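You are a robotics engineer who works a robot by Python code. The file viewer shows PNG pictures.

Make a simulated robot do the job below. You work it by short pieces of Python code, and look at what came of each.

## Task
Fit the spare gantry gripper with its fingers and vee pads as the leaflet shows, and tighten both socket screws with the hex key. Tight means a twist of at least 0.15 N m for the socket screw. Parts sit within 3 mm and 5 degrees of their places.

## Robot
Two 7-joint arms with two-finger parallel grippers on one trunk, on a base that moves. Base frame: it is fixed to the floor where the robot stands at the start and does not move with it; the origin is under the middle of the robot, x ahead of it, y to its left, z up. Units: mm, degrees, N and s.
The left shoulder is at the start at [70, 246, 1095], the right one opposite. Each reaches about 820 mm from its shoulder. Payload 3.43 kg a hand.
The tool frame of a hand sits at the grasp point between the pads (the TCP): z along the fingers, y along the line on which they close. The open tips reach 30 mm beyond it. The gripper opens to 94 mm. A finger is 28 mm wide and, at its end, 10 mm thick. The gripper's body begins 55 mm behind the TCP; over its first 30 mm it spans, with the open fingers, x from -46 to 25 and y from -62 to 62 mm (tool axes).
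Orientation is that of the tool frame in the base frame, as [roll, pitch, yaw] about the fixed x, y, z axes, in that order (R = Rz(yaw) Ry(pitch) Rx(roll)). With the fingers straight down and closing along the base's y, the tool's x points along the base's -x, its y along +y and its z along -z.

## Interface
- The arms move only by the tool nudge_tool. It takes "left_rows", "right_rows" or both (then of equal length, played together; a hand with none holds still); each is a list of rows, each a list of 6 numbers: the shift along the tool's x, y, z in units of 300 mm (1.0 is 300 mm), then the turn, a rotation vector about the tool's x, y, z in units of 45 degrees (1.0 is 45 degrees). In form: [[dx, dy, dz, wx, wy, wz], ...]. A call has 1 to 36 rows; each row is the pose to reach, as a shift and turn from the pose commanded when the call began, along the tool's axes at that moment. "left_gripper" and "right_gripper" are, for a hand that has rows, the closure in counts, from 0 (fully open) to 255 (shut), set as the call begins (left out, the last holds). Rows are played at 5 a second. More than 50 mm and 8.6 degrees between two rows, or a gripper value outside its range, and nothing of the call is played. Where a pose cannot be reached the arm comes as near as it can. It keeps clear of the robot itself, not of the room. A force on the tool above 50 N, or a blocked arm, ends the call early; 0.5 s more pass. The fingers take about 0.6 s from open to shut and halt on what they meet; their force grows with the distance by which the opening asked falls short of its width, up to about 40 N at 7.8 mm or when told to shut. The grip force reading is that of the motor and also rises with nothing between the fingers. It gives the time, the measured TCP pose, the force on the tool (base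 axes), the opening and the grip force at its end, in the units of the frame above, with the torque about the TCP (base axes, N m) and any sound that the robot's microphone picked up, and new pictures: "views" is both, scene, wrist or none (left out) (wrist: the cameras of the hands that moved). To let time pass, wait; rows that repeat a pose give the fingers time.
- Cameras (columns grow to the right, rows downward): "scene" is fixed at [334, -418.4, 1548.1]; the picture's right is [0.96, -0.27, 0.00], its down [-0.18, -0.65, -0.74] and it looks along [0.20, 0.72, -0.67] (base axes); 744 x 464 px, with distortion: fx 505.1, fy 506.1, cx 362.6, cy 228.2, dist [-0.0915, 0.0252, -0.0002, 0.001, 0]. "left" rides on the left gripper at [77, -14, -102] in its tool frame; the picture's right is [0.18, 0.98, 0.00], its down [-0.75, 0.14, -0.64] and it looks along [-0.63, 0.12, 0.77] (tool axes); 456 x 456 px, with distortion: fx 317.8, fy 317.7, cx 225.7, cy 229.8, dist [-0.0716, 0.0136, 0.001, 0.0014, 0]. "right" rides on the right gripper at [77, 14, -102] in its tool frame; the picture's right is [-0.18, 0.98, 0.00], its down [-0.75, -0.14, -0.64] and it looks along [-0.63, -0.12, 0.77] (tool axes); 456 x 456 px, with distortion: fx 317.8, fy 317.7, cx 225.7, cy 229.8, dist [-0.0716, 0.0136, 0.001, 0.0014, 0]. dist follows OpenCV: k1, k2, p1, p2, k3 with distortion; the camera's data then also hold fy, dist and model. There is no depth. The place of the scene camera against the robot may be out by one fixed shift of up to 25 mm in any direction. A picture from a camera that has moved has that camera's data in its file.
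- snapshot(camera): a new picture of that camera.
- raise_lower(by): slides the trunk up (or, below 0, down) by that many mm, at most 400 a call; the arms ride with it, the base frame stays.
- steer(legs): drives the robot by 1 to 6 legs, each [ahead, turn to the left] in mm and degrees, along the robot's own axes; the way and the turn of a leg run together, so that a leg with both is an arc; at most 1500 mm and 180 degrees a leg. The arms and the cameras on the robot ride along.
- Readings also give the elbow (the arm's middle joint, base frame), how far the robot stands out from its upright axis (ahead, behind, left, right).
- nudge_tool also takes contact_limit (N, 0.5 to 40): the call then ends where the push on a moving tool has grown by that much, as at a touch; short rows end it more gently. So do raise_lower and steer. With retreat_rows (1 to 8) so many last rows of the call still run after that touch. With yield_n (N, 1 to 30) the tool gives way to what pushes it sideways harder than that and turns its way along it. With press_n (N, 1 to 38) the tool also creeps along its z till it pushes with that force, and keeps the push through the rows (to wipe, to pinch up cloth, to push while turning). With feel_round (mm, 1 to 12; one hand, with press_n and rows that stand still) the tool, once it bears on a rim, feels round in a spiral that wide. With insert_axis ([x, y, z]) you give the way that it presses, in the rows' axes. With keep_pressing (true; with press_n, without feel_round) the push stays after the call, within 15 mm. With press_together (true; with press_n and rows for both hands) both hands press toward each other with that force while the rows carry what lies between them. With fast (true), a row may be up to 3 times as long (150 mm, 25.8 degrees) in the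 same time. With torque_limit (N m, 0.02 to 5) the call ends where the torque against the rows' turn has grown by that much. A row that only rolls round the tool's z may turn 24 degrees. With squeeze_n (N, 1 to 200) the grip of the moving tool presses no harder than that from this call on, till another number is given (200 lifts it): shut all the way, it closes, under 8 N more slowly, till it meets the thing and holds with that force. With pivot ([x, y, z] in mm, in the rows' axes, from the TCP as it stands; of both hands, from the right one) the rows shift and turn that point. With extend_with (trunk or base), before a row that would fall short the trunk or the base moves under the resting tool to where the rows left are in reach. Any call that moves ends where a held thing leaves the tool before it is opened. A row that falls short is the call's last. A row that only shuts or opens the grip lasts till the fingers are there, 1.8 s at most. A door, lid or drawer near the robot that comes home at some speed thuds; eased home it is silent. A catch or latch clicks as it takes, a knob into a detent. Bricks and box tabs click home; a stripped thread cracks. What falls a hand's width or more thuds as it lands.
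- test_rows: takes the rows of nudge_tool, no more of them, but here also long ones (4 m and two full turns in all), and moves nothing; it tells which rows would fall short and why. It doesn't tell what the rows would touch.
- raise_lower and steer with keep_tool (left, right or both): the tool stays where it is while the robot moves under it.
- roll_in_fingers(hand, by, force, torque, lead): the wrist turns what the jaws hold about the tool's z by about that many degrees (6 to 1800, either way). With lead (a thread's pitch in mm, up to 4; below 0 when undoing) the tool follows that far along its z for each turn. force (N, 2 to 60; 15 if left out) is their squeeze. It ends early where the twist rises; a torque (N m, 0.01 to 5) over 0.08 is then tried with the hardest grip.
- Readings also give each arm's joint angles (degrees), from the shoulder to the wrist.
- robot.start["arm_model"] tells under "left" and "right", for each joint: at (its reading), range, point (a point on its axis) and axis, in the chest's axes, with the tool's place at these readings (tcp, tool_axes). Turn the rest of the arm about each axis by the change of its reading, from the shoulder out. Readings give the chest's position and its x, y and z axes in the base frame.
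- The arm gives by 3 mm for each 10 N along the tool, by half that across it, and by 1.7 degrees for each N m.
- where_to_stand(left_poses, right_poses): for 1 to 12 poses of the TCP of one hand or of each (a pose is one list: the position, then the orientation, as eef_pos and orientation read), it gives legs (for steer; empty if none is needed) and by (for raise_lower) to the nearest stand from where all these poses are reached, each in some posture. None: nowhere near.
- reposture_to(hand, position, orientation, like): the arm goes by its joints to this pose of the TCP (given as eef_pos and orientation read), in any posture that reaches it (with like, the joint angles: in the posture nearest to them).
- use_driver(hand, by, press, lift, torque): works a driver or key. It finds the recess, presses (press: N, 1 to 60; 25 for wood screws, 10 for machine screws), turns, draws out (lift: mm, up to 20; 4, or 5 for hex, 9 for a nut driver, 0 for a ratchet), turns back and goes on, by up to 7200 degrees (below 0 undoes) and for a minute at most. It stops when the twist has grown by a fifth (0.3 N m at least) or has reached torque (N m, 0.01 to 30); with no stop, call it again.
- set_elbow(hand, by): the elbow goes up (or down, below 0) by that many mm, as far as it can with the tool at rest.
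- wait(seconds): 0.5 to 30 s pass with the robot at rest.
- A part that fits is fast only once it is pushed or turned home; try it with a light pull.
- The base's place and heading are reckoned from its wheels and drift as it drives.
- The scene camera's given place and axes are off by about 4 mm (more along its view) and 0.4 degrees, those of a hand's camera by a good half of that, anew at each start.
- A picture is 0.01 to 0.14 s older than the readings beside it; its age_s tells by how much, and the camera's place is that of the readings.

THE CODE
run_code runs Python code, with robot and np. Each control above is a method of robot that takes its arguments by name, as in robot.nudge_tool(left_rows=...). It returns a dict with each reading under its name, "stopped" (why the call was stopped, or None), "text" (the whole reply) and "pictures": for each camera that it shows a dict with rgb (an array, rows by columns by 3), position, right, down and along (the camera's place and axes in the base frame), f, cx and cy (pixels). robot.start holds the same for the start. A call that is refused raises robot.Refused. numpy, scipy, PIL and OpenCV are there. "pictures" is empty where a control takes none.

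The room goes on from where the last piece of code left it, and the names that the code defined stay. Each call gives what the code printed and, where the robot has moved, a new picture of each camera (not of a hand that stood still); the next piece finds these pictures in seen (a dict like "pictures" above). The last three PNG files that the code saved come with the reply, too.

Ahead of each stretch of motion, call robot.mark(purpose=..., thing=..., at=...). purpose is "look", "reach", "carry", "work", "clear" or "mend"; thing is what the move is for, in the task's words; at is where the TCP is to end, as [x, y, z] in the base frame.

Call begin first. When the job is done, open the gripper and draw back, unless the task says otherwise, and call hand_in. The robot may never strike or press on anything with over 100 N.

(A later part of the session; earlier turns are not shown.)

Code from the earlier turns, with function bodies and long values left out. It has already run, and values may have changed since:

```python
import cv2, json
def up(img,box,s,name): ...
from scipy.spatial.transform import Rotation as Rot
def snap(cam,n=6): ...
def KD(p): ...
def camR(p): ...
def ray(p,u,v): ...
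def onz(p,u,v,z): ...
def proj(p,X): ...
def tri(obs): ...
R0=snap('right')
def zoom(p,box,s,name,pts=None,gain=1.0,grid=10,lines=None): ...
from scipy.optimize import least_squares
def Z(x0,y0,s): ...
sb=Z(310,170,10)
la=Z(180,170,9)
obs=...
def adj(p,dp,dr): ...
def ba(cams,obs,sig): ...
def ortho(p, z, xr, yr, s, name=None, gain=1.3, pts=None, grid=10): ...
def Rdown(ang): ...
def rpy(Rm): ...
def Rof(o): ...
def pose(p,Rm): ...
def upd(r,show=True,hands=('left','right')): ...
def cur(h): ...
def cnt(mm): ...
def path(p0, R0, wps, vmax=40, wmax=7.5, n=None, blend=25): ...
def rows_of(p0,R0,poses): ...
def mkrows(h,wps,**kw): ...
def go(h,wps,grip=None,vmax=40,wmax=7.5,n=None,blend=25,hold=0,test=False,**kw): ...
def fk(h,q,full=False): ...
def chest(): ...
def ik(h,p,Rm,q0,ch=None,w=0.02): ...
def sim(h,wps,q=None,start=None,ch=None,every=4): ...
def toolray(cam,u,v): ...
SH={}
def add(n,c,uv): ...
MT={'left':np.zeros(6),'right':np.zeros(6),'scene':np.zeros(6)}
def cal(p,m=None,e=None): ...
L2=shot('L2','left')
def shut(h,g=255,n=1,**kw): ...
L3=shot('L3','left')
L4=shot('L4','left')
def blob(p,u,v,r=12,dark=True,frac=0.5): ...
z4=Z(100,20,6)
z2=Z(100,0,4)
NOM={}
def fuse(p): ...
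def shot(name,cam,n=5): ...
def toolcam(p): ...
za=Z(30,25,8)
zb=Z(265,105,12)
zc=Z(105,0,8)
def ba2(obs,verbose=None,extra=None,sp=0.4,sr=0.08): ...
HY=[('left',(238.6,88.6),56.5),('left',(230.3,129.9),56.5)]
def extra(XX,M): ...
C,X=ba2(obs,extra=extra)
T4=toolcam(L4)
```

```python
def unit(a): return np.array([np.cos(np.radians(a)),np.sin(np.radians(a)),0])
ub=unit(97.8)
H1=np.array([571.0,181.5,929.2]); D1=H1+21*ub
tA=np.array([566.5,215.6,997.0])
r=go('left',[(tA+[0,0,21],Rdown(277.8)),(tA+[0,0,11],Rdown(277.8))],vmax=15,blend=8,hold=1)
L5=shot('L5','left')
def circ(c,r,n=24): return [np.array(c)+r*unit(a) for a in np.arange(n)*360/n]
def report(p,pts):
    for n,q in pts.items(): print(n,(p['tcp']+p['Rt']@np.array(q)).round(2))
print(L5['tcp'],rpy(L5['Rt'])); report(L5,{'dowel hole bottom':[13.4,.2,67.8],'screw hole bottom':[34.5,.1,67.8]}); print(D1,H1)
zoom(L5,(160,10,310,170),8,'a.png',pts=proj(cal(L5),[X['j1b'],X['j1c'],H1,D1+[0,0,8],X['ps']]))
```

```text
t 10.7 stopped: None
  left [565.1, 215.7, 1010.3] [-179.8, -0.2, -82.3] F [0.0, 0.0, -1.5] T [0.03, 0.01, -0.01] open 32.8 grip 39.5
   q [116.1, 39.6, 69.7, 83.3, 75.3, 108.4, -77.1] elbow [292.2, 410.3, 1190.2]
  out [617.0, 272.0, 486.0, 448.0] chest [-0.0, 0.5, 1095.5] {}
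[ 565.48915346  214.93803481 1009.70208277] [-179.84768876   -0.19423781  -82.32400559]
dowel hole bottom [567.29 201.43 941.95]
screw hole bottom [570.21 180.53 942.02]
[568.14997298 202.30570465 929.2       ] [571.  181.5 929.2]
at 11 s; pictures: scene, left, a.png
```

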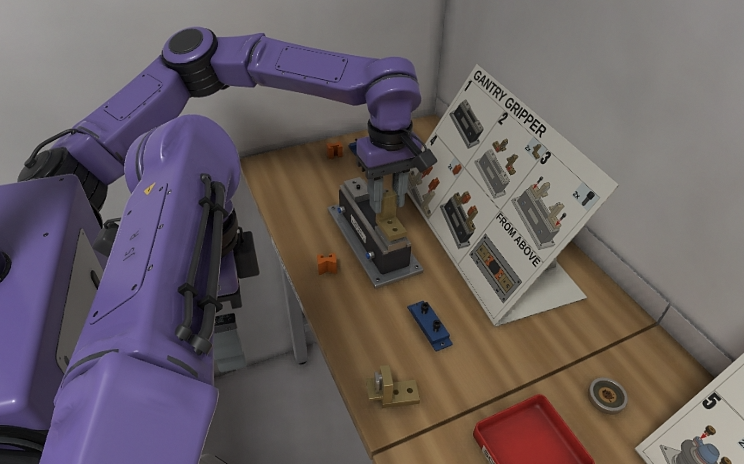

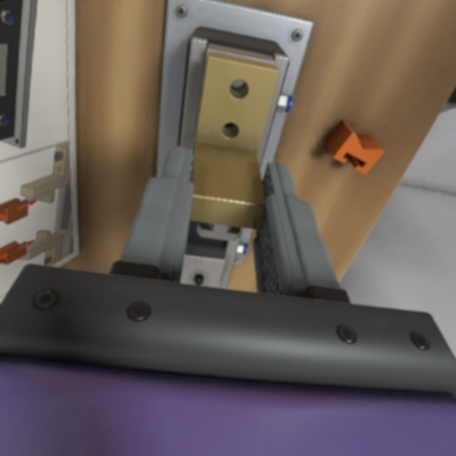

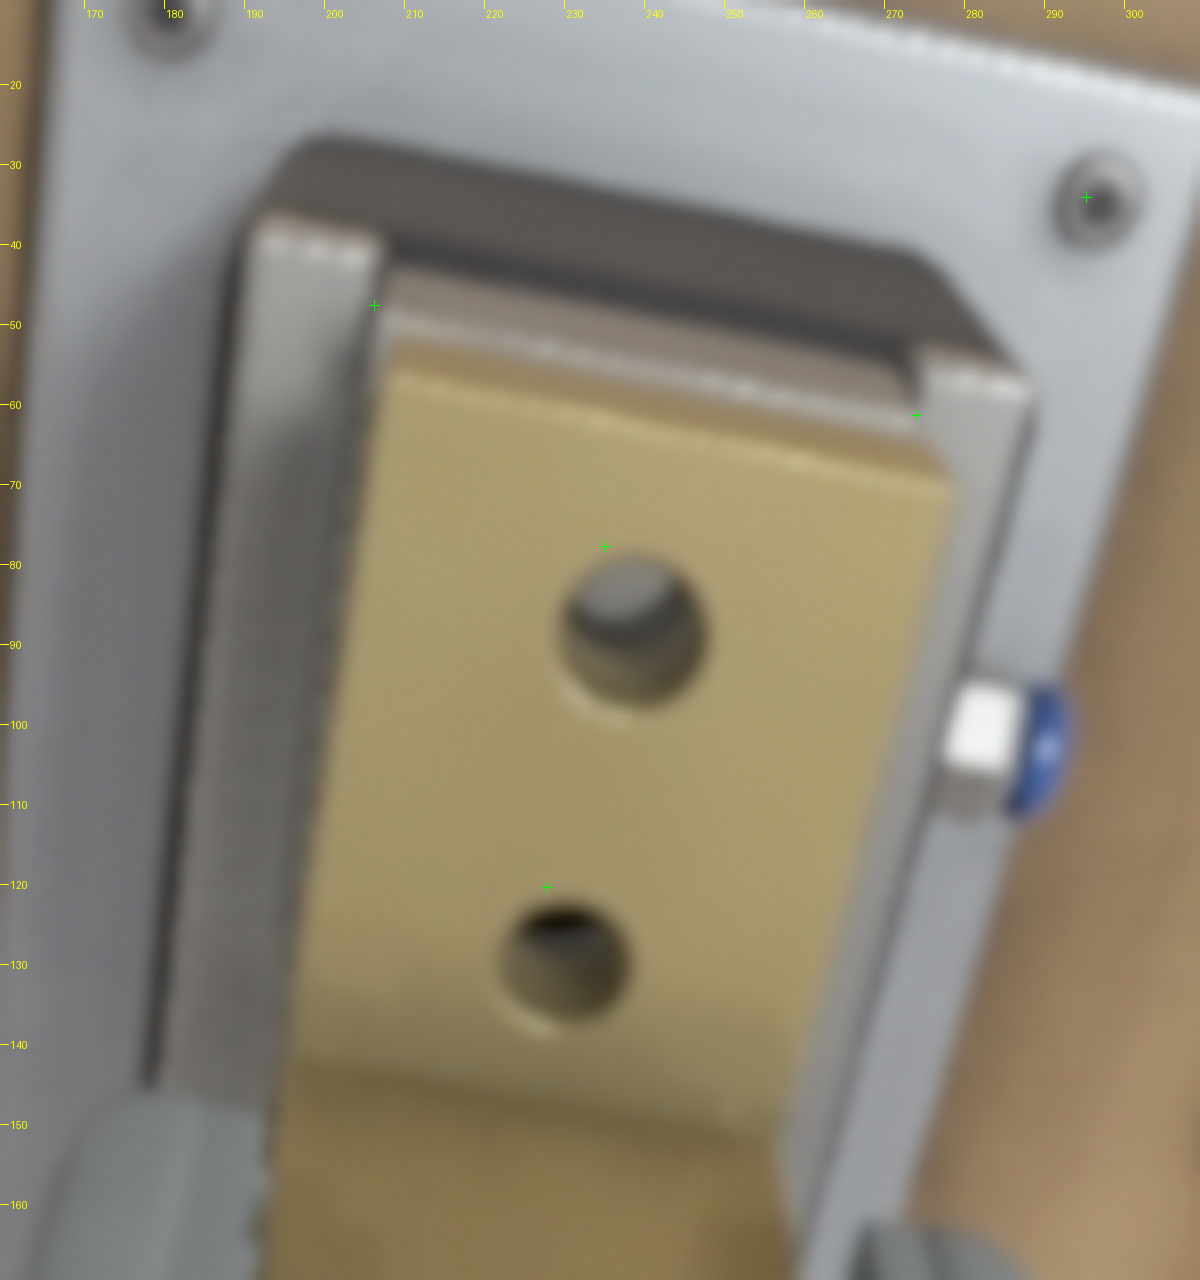

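```python
def locate(p,pts,sp=0.7,sr=0.12,verbose=True):
    XX=np.array([q for q,_ in pts]);U=np.array([u for _,u in pts])
    f=lambda e: np.r_[e[:3]/sp,e[3:]/sr,(proj(cal(p,None,e),XX)-U).ravel()/0.3]
    e=least_squares(f,np.zeros(6)).x; Rm=Rot.from_rotvec(np.radians(e[3:])).as_matrix()
    q=cal(p,None,e); c=cal(p)['position']
    q['Rt']=Rm@p['Rt']; q['tcp']=c+e[:3]+Rm@(p['tcp']-c)
    if verbose: print('err',e.round(2),'res',(proj(q,XX)-U).round(1).tolist(),'tcp',q['tcp'].round(2),rpy(q['Rt']).round(2))
    return q
z5=Z(160,10,8)
b1=blob(L5,297,35,4)[0]; b2=blob(L5,181,12,4)[0]; print(b1,b2,blob(L4,237,32,4)[0],blob(L4,123,9,4)[0])
q5=locate(L5,[(X['ps'],b1),(X['ps2'],b2),(X['j1b'],z5(921,420)),(X['j1c'],z5(384,311))])
report(q5,{'dowel hole bottom':[13.4,.2,67.8],'screw hole bottom':[34.5,.1,67.8]}); print(D1,H1)
```

```text
(294.80134201049805, 35.69056177139282) (180.3510081768036, 11.042648792266846) (236.79420518875122, 32.58331537246704) (123.0683217048645, 9.720170021057129)
err [ 0.7   0.11  1.06 -0.15  0.03  0.1 ] res [[0.6, -0.5], [-0.1, 0.1], [-0.2, 0.2], [-0.3, 0.1]] tcp [ 566.02  214.74 1010.58] [-179.9    -0.34  -82.23]
dowel hole bottom [567.81 201.06 942.86]
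screw hole bottom [570.76 180.16 942.98]
[568.14997298 202.30570465 929.2       ] [571.  181.5 929.2]
at 11 s; pictures: none, as the robot has not moved
```

```python
q5=locate(L5,[(X['ps'],z5(1098,203)),(X['ps2'],z5(170,10)),(X['j1b'],z5(921,420)),(X['j1c'],z5(384,311))])
d=D1-(q5['tcp']+q5['Rt']@np.array([13.4,.2,62])); d[2]=0; print('correction',d)
def rel(h,steps,grip=None,**kw):
    # steps: base-frame shifts (and optional base-frame rotation vectors, deg) from the commanded pose
    p0,R0_=cur(h); rows=[]
    for s in steps:
        s=np.array(s,float); w=s[3:] if len(s)>3 else np.zeros(3)
        rows.append([float(v) for v in np.r_[R0_.T@s[:3]/300,R0_.T@w/45]])
    a={h+'_rows':rows}
    if grip is not None: a[h+'_gripper']=grip
    return upd(getattr(robot,'nudge_tool')(**a,**kw),hands=(h,))
assert np.linalg.norm(d)<2.5
r=rel('left',[d+[0,0,-2],d+[0,0,-4],d+[0,0,-6],d+[0,0,-8],d+[0,0,-10],d+[0,0,-12],d+[0,0,-13.5],d+[0,0,-15]],contact_limit=6)
L6=shot('L6','left'); zoom(L6,(160,10,310,170),8,'a.png',pts=proj(cal(L6),[X['j1b'],X['j1c'],H1,X['ps']]))
```

```text
err [ 0.16 -0.17  0.13  0.01 -0.15  0.01] res [[-0.4, -0.1], [-0.1, -0.0], [0.4, 0.1], [-0.1, -0.0]] tcp [ 565.91  214.79 1009.78] [-179.69   -0.2   -82.32]
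correction [0.29456329 0.99561415 0.        ]
t 13.0 stopped: stopped in row 8 (left hand): the force on the tool changed by as much as was asked; the commanded pose now lies on the row's line, as far along as the tool got
  left [567.3, 216.3, 999.0] [-179.9, -0.2, -82.3] F [0.1, 0.3, 0.8] T [0.02, 0.06, -0.02] open 32.8 grip 39.4
   q [114.0, 40.3, 71.1, 83.8, 73.7, 108.2, -76.6] elbow [293.3, 409.0, 1184.2]
  out [617.0, 272.0, 488.0, 448.0] chest [-0.1, 0.4, 1095.3] {}
at 13 s; pictures: scene, left, a.png
```

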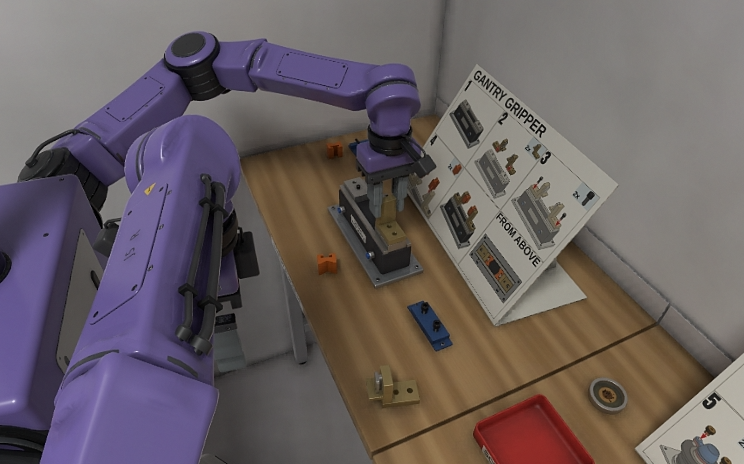

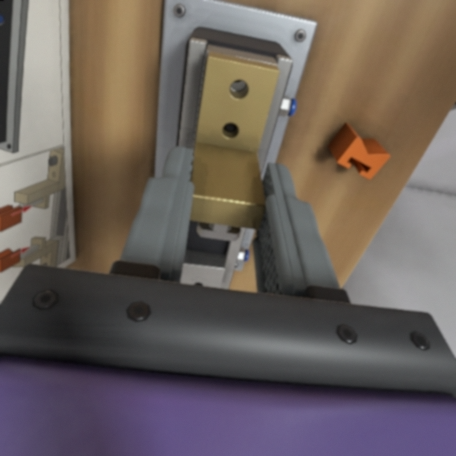

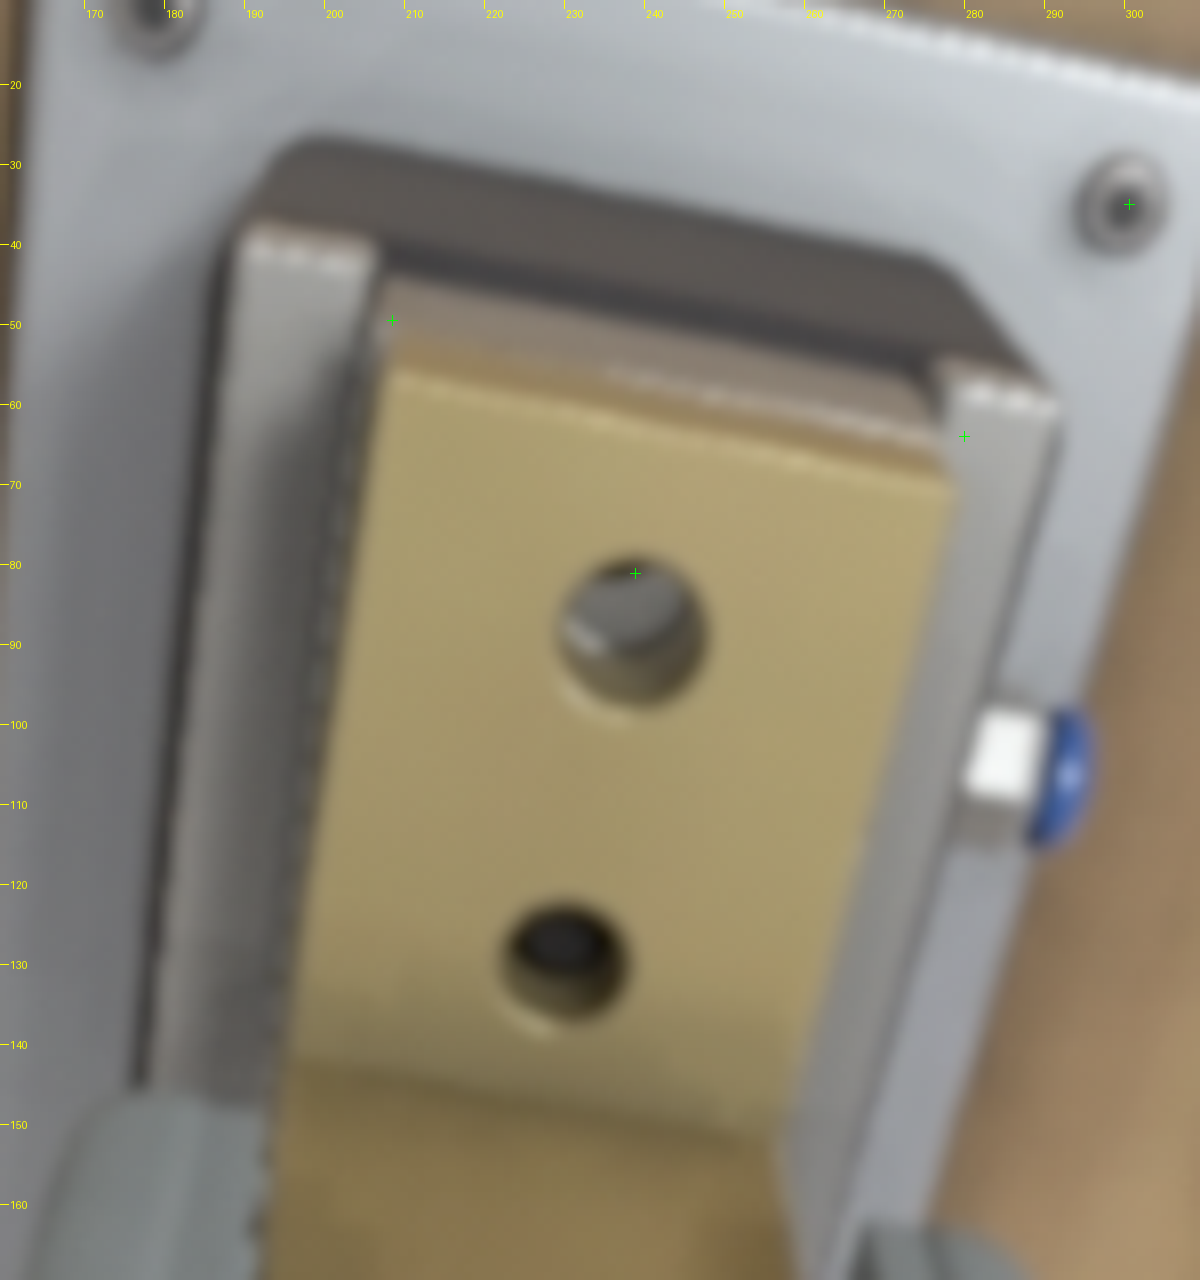

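```python
q6=locate(L6,[(X['ps'],z5(1121,209)),(X['ps2'],z5(156,6)),(X['j1b'],z5(948,441)),(X['j1c'],z5(380,325))])
report(q6,{'dowel hole bottom':[13.4,.2,67.8],'screw hole bottom':[34.5,.1,67.8]})
r=rel('left',[[0,0,-1.5],[0,0,-3],[0,0,-4]],contact_limit=10)
L7=shot('L7','left'); zoom(L7,(160,10,310,170),8,'a.png',pts=proj(cal(L7),[X['j1b'],X['j1c'],H1,X['ps']]))
print(L6['tcp'],L7['tcp'])
```

```text
err [-0.73 -0.54  0.35 -0.   -0.04  0.05] res [[-0.2, -0.0], [-0.2, 0.0], [0.4, 0.0], [-0.0, -0.0]] tcp [566.04 215.8  999.38] [-179.87   -0.21  -82.23]
dowel hole bottom [567.85 202.27 931.63]
screw hole bottom [570.8  181.38 931.71]
t 13.8 stopped: None
  left [567.1, 216.2, 998.9] [-179.8, -0.1, -82.3] F [0.8, 0.1, 6.3] T [0.09, 0.05, -0.01] open 32.8 grip 39.3
   q [114.0, 40.3, 71.1, 83.8, 73.6, 108.0, -76.6] elbow [293.3, 409.0, 1184.2]
  out [617.0, 272.0, 488.0, 448.0] chest [-0.7, 0.2, 1095.5] {}
[566.76168209 216.36758718 999.05518449] [566.59477374 216.30124011 998.99673133]
at 14 s; pictures: scene, a.png
```

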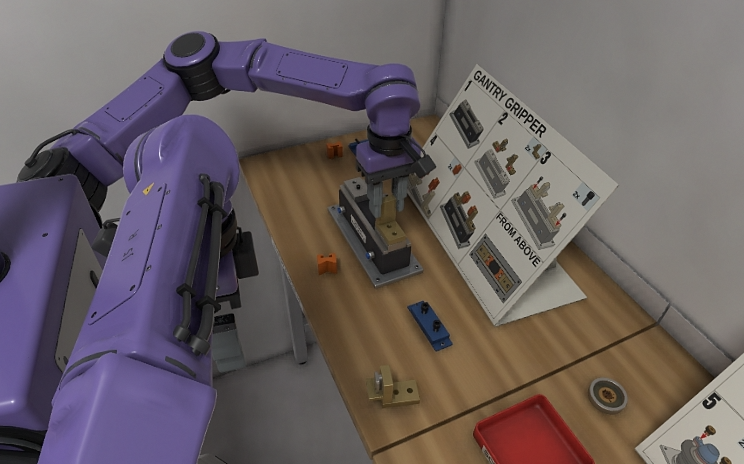

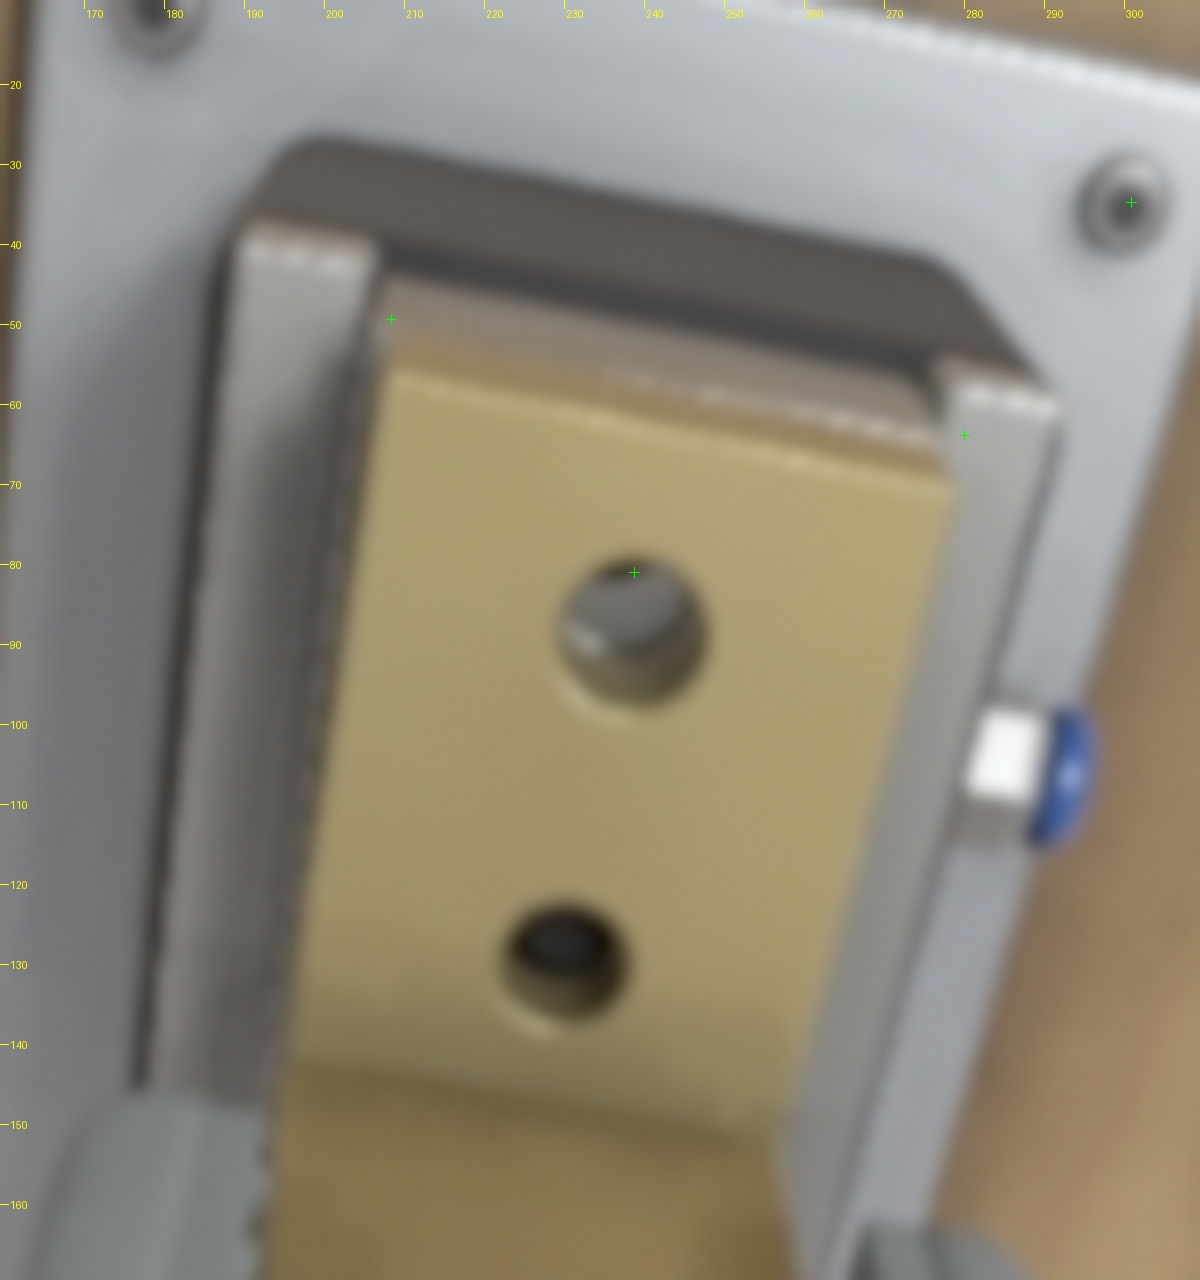

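```python
def go(h,wps,grip=None,vmax=40,wmax=7.5,n=None,blend=25,hold=0,pre=0,test=False,**kw):
    rows=mkrows(h,wps,vmax=vmax,wmax=wmax,n=n,blend=blend); rows=[[0.]*6]*pre+rows+[rows[-1]]*hold
    a={h+'_rows':rows}
    if test:
        r=robot.test_rows(**a); print(len(rows),'rows:',r['text']); return r
    if grip is not None: a[h+'_gripper']=grip
    return upd(robot.nudge_tool(**a,**kw),hands=(h,))
robot.mark(purpose='clear',thing='first finger',at=[567,216,1045])
r=rel('left',[[0,0,3],[0,0,3.5],[0,0,8],[0,0,25],[0,0,48]],grip=cnt(60))
L8=shot('L8','left'); zoom(L8,(140,10,310,250),5,'a.png')
```

```text
t 15.4 stopped: None
  left [566.0, 216.5, 1042.4] [-179.7, -0.2, -82.4] F [0.5, -0.9, 0.0] T [-0.02, -0.03, 0.01] open 59.7 grip 0.1
   q [118.9, 38.5, 70.6, 80.7, 74.6, 113.5, -80.8] elbow [286.5, 405.6, 1204.1]
  out [617.0, 272.0, 481.0, 448.0] chest [-0.0, 0.6, 1095.4] {}
at 15 s; pictures: scene, left, a.png
```

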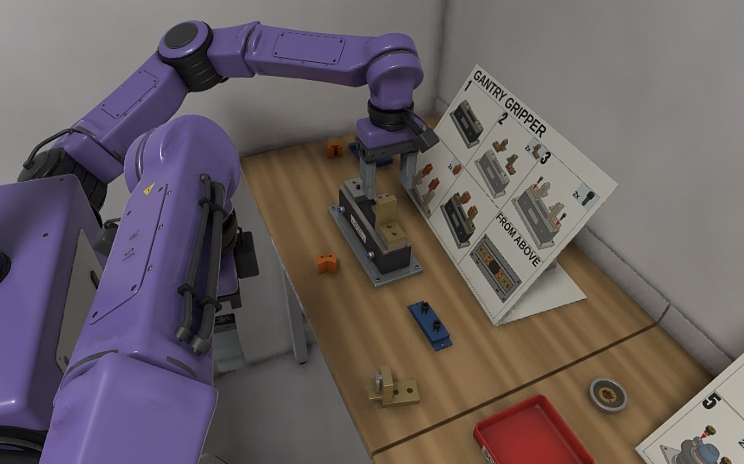

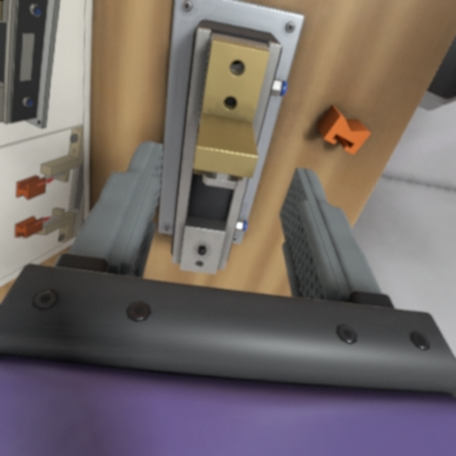

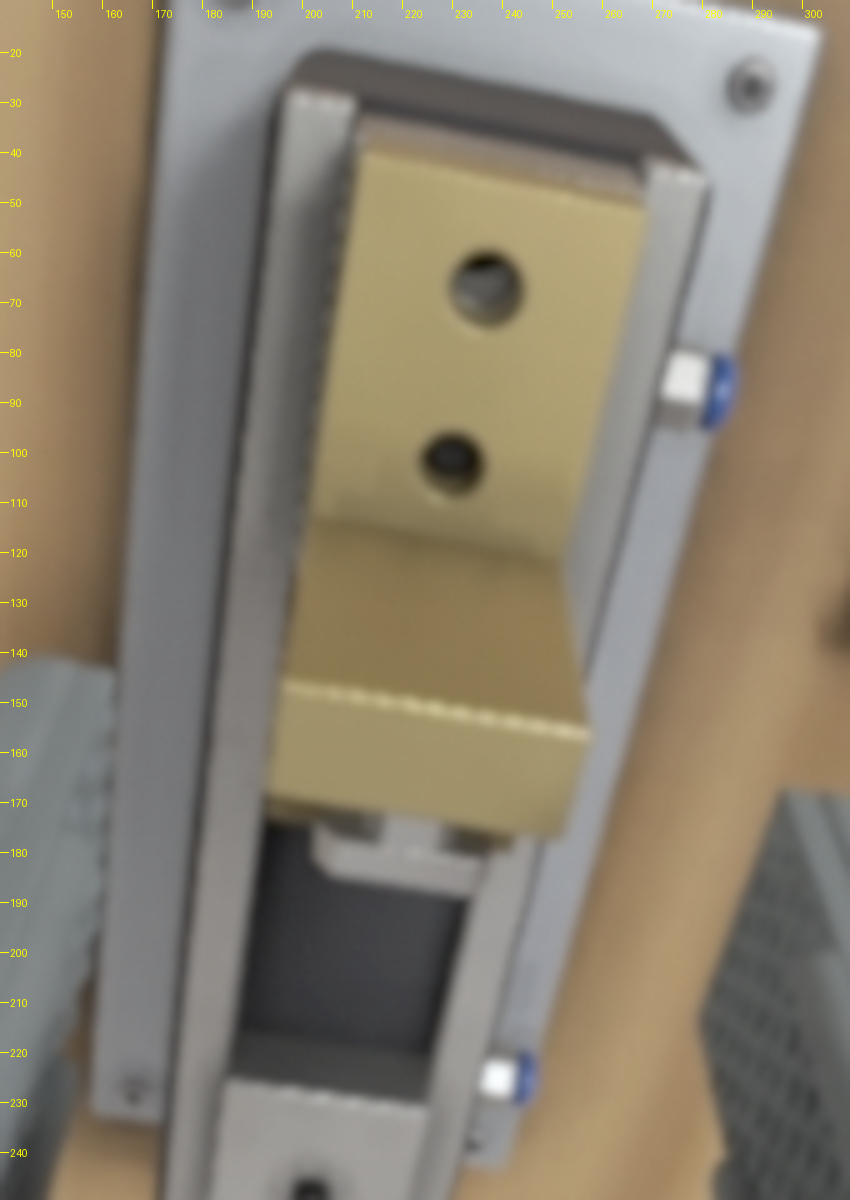

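```python
robot.mark(purpose='reach',thing='second finger',at=[481.6,-63.1,919])
wps=[([490,-45,1020],Rdown(345)),([481.6,-63.1,965],Rdown(352.4))]
go('left',wps,test=True)
r=go('left',wps,blend=35,hold=1)
L9=shot('L9','left'); zoom(L9,(170,30,300,210),7,'a.png',pts=proj(cal(L9),[X[k] for k in X if k[0]=='B']))
zoom(L8,(170,215,250,280),12,'b.png',pts=proj(cal(L8),[X[k] for k in ('h2','d2','j2a')]))
```

```text
13 rows: every row is in reach
t 18.6 stopped: None
  left [480.6, -61.6, 963.9] [-180.0, 0.4, -7.6] F [-1.1, 0.9, -0.8] T [0.0, -0.02, 0.01] open 59.7 grip 0.0
   q [102.6, 6.2, 84.8, 79.6, 68.9, 107.8, 30.5] elbow [357.9, 248.9, 1157.6]
  out [586.0, 272.0, 313.0, 448.0] chest [-0.2, 0.3, 1095.5] {}
at 19 s; pictures: scene, left, a.png, b.png
```

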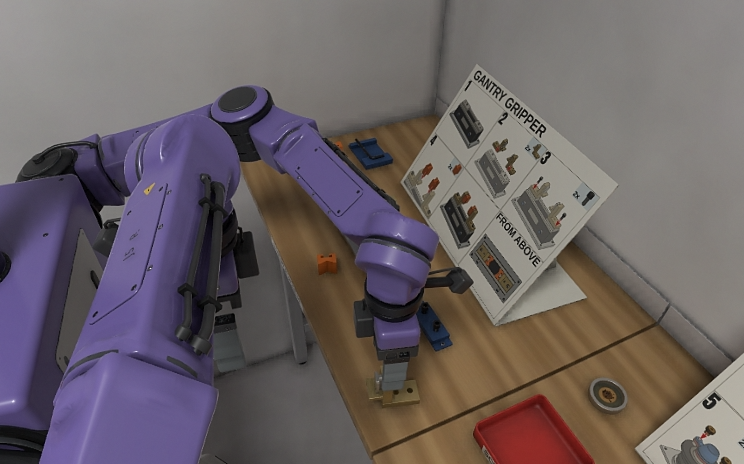

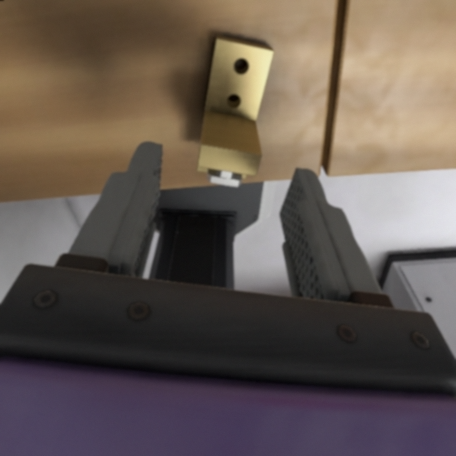

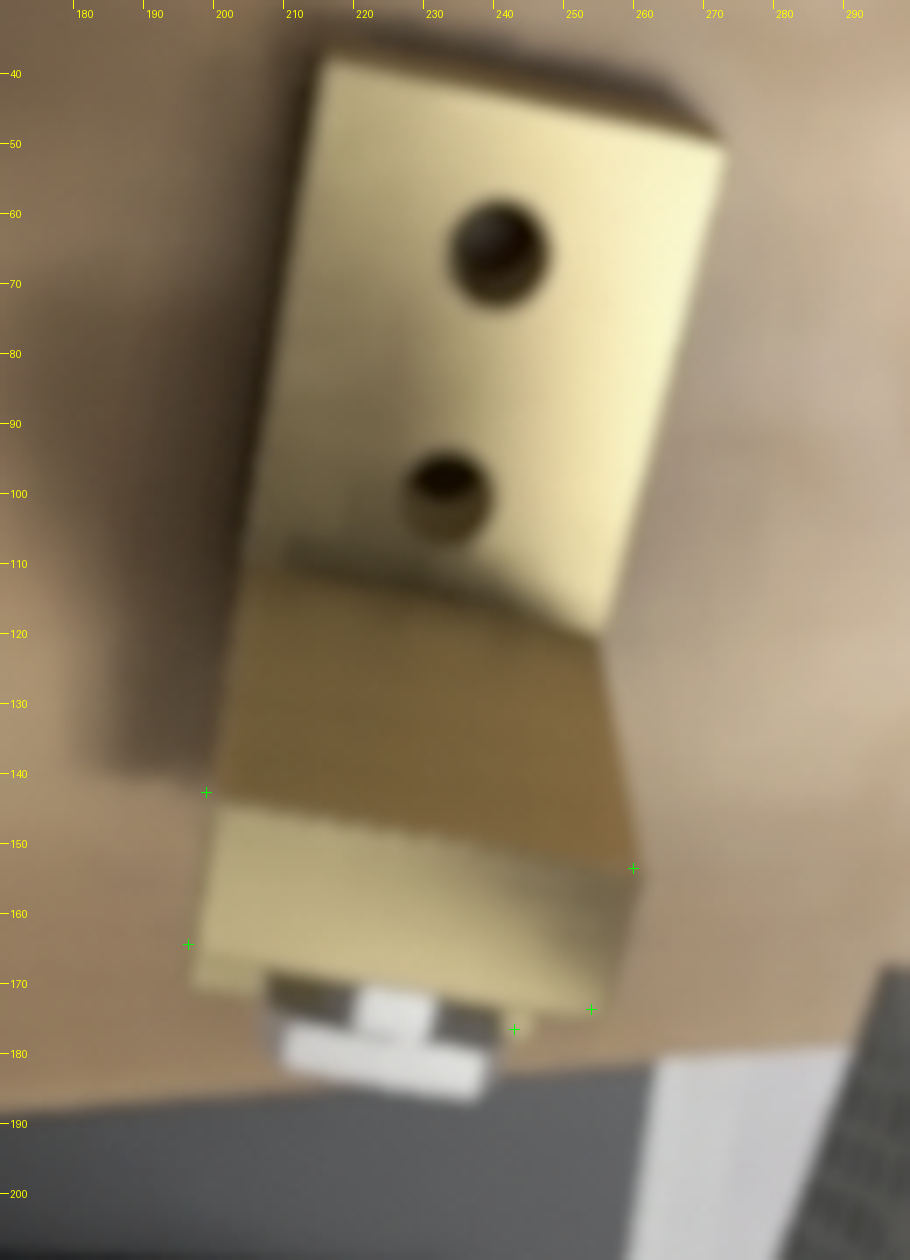

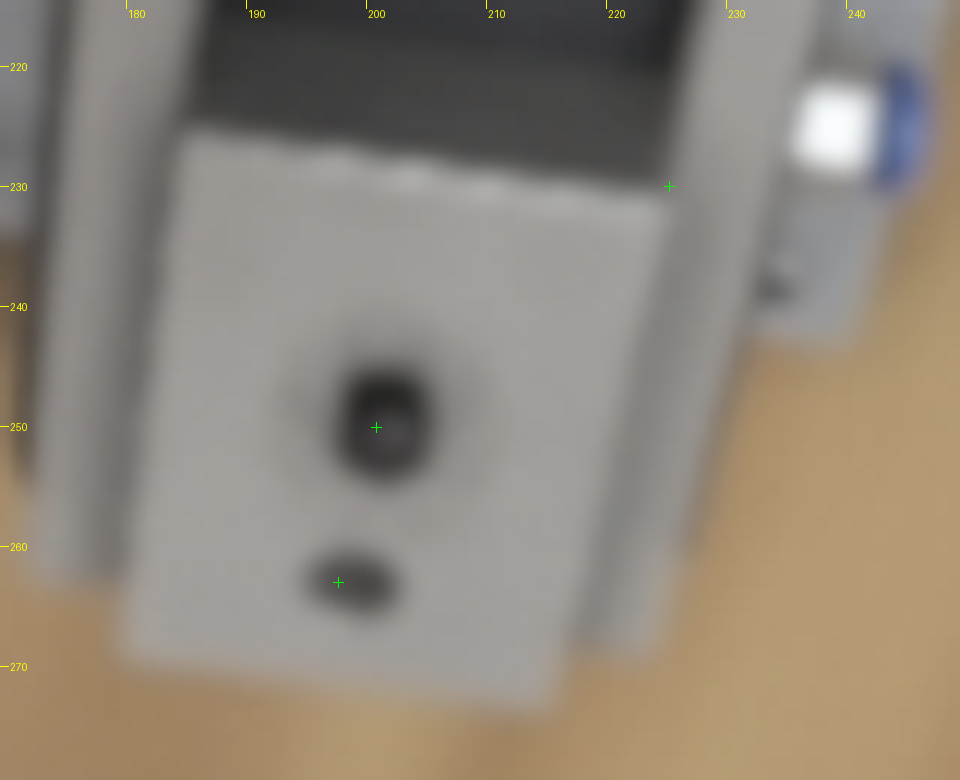

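```python
z9=Z(170,30,7); c9=cal(L9)
Bo=onz(c9,*z9(499,253),861.4); Bi=onz(c9,*z9(446,497),861.4); e1=onz(c9,*z9(322,57),861.4); e2=onz(c9,*z9(730,148),861.4)
ang=lambda v: np.degrees(np.arctan2(v[1],v[0]))
print(Bo,Bi,np.linalg.norm(Bo-Bi),ang(Bo-Bi),ang(e2-e1)+90,np.linalg.norm(e2-e1))
aB=(ang(Bo-Bi)+ang(e2-e1)+90)/2
tg=Bi-13.4*unit(aB); tg[2]=919.2; print(tg,aB)
r=go('left',[(tg,Rdown(aB))],vmax=22)
r=shut('left')
L10=shot('L10','left'); zoom(L10,(150,40,300,250),6,'a.png',pts=[(238.6,88.6),(230.3,129.9)])
```

```text
[514.47950804 -68.78302357 861.4       ] [493.57365155 -65.6969751  861.4       ] 21.132404749711448 -8.397157334679413 -8.273593045824029 34.3209840664533
[480.31520282 -63.75441569 919.2       ] -8.335375190251725
t 20.0 stopped: None
  left [479.6, -65.1, 919.5] [179.9, 0.0, -8.3] F [-0.1, 0.7, -0.1] T [-0.02, 0.02, -0.01] open 59.7 grip 0.0
   q [98.0, 6.1, 83.0, 80.6, 66.7, 102.9, 33.2] elbow [360.5, 251.2, 1131.8]
  out [585.0, 272.0, 313.0, 448.0] chest [-0.1, 0.4, 1095.5] {}
t 20.9 stopped: None
  left [479.7, -65.1, 919.4] [179.9, 0.0, -8.3] F [0.1, 0.3, 0.0] T [-0.01, 0.03, 0.02] open 32.7 grip 40.4
   q [98.0, 6.0, 83.0, 80.5, 66.7, 102.9, 33.2] elbow [358.8, 247.8, 1133.0]
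  out [586.0, 272.0, 313.0, 448.0] chest [-0.2, 0.4, 1095.5] {}
at 21 s; pictures: scene, left, a.png
```

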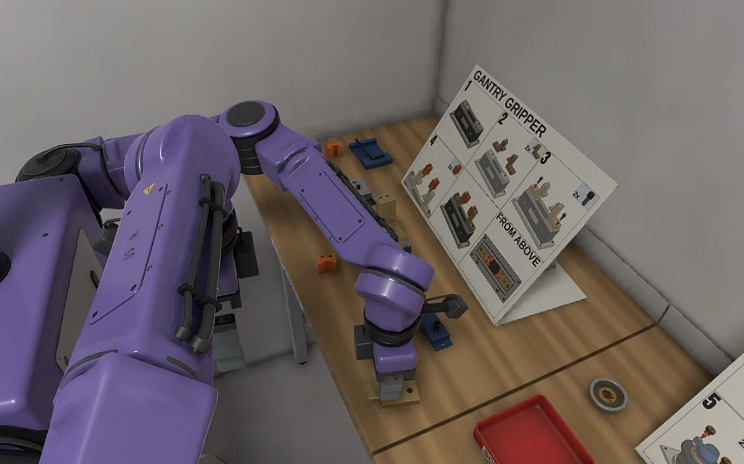

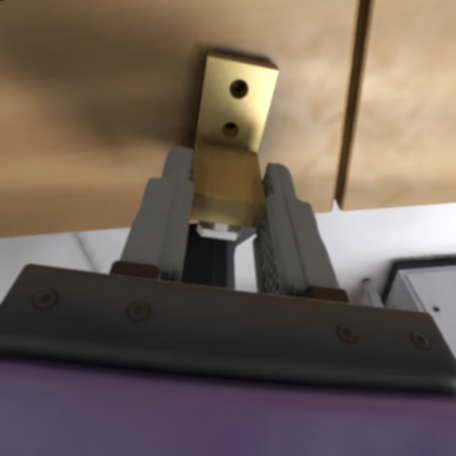

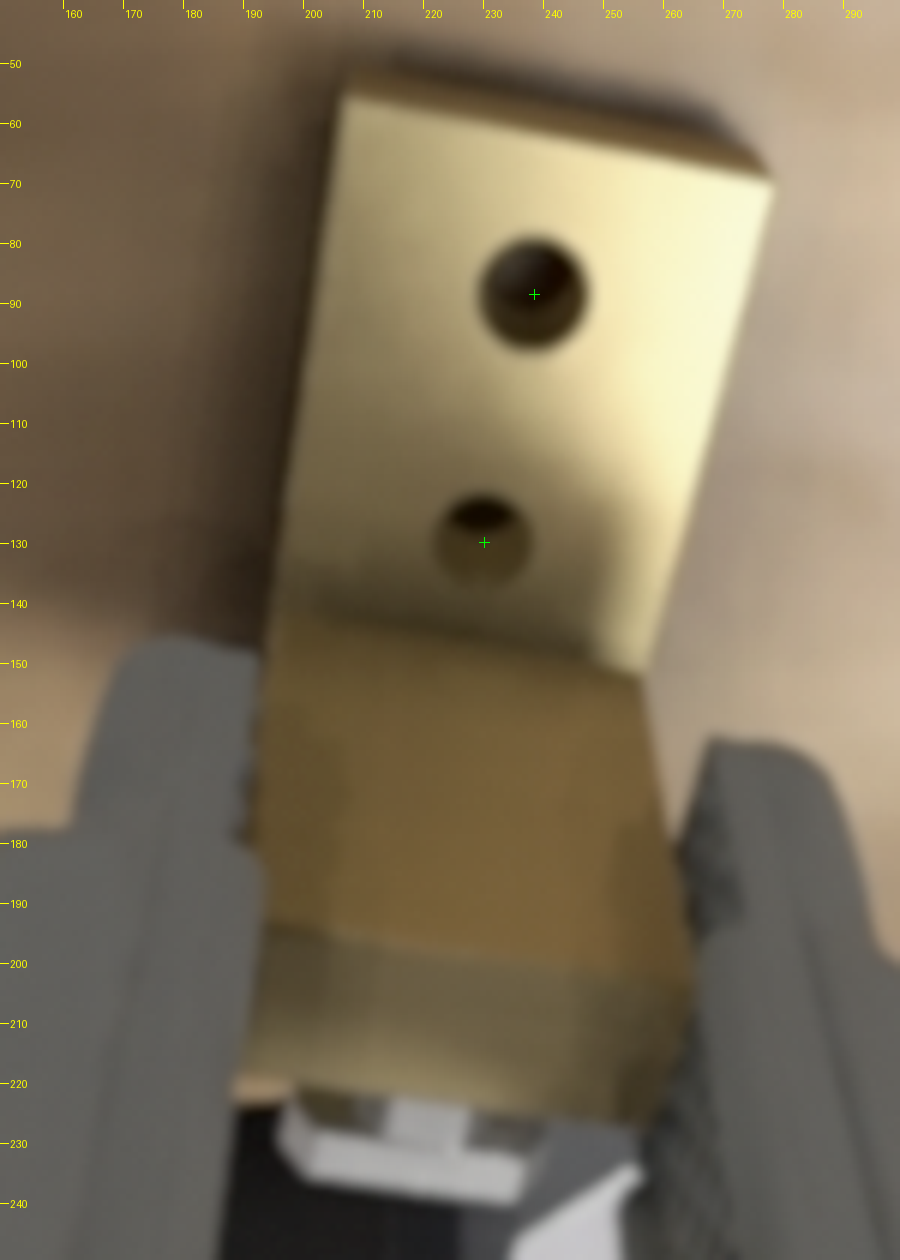

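```python
robot.mark(purpose='carry',thing='second finger',at=[551,326,999])
wps=[([478,-55,1000],Rdown(-5)),([475,150,1040],Rdown(52)),([485,285,1032],Rdown(88)),([512,321,1020],Rdown(97.8))]
go('left',wps,test=True)
r=go('left',wps,blend=35,hold=1)
L11=shot('L11','left'); zoom(L11,(200,20,400,250),6,'a.png',pts=proj(cal(L11),[X[k] for k in ('h2','d2','j2a')]))
```

```text
18 rows: every row is in reach
t 25.0 stopped: None
  left [513.1, 321.1, 1020.2] [179.7, -0.1, 97.7] F [0.2, 0.0, -0.7] T [0.02, -0.02, 0.03] open 32.7 grip 39.7
   q [110.2, 61.0, 82.9, 95.9, 57.6, 123.5, 90.0] elbow [228.7, 484.3, 1149.2]
  out [565.0, 272.0, 554.0, 448.0] chest [-0.0, 0.6, 1095.8] {}
at 25 s; pictures: scene, left, a.png
```

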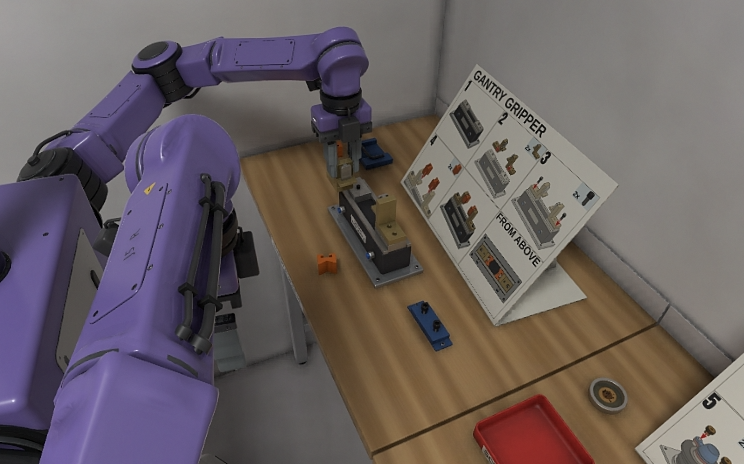

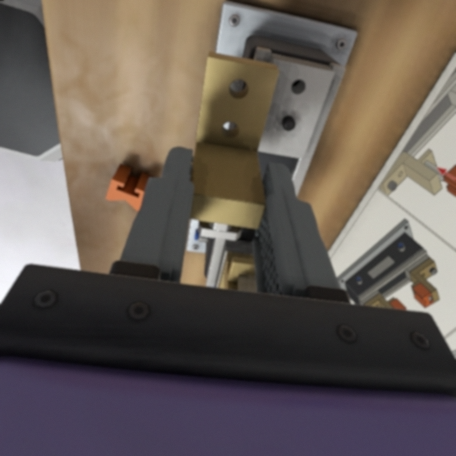

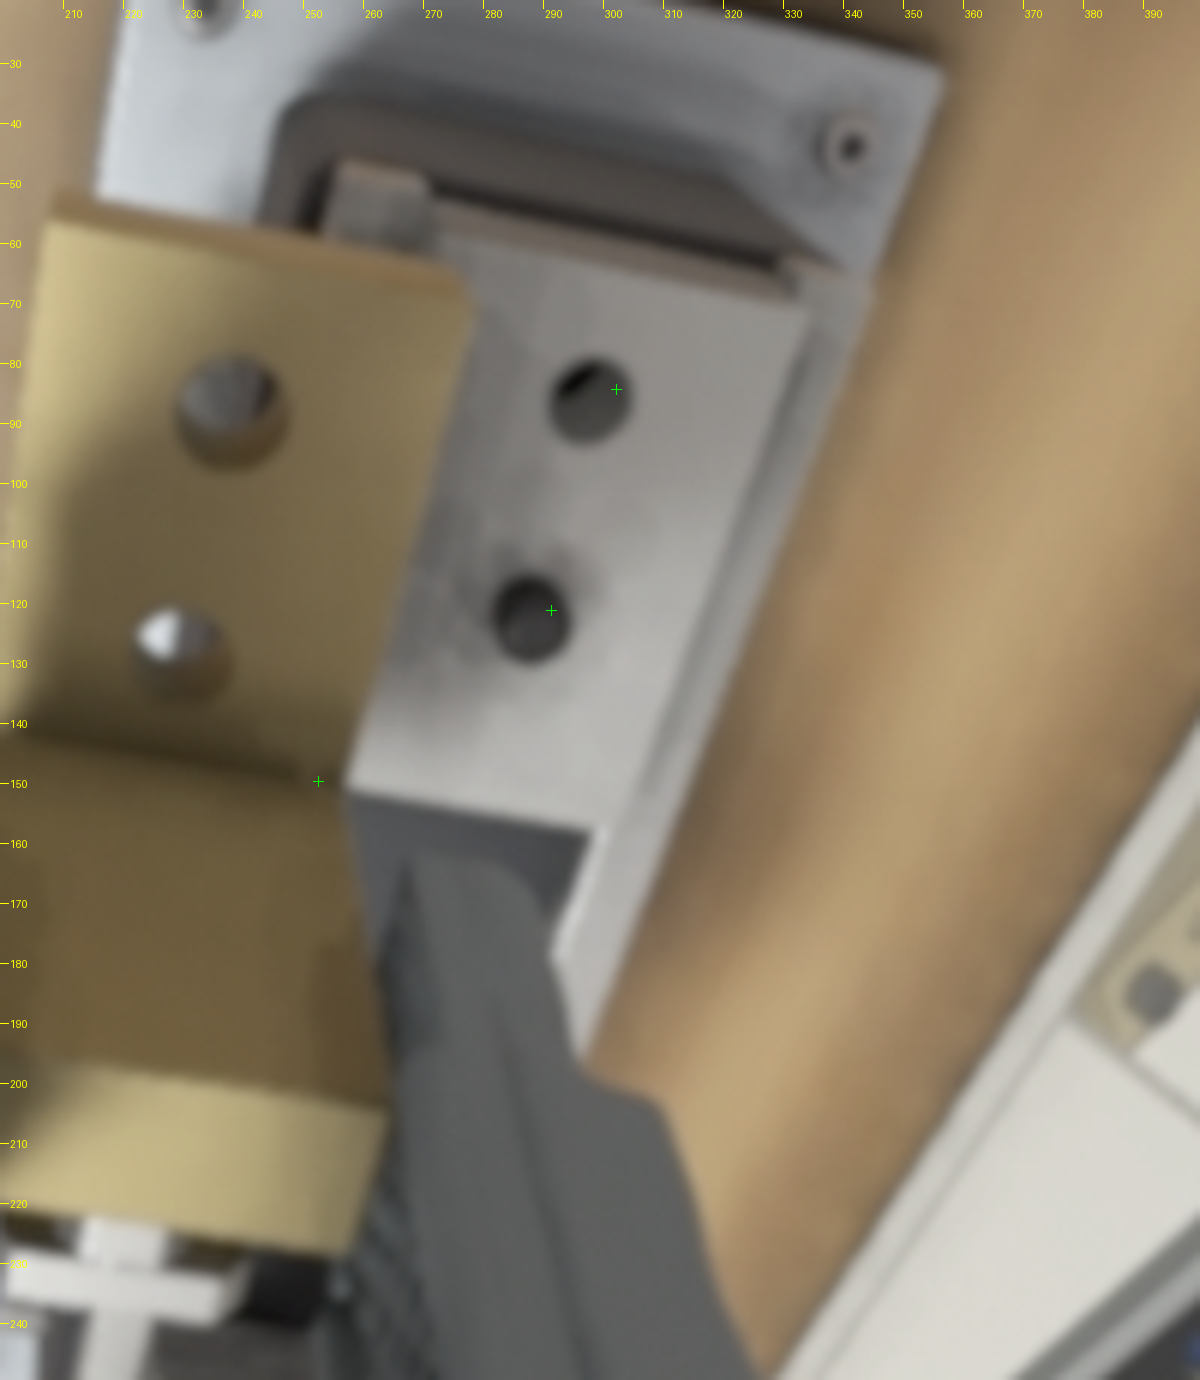

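```python
z11=Z(200,20,6); z8=Z(170,215,12); z8a=Z(140,10,5)
for n,uv in dict(h2=z11(591,400),ps4=z11(851,148),j2b=z11(812,304),j2c=z11(598,830)).items(): add(n,'L11',uv)
for n,uv in dict(h2=z8(352,583),j2a=z8(672,200),j2c=z8(180,130),j2b=z8(115,660),j2d=z8(550,715),ps=z8a(751,88),ps3=z8(775,288),ps4=z8a(133,1092),j1b=z8a(648,185),j1c=z8a(358,130)).items(): add(n,'L8',uv)
add('ps3','S0',sb(232,381)); add('j2c','S0',sb(615,232)); add('j2d','S0',sb(340,117)); add('j2b','S0',sb(497,74))
for n,uv in dict(ps=z5(1098,203),ps2=z5(170,10),j1b=z5(921,420),j1c=z5(384,311)).items(): add(n,'L5',uv)
zoom(L11,(100,155,160,220),14,'a.png'); zoom(L11,(215,0,260,40),14,'b.png'); zoom(L8,(310,95,380,165),12,'c.png')
```

```text
at 25 s; pictures: a.png, b.png, c.png
```

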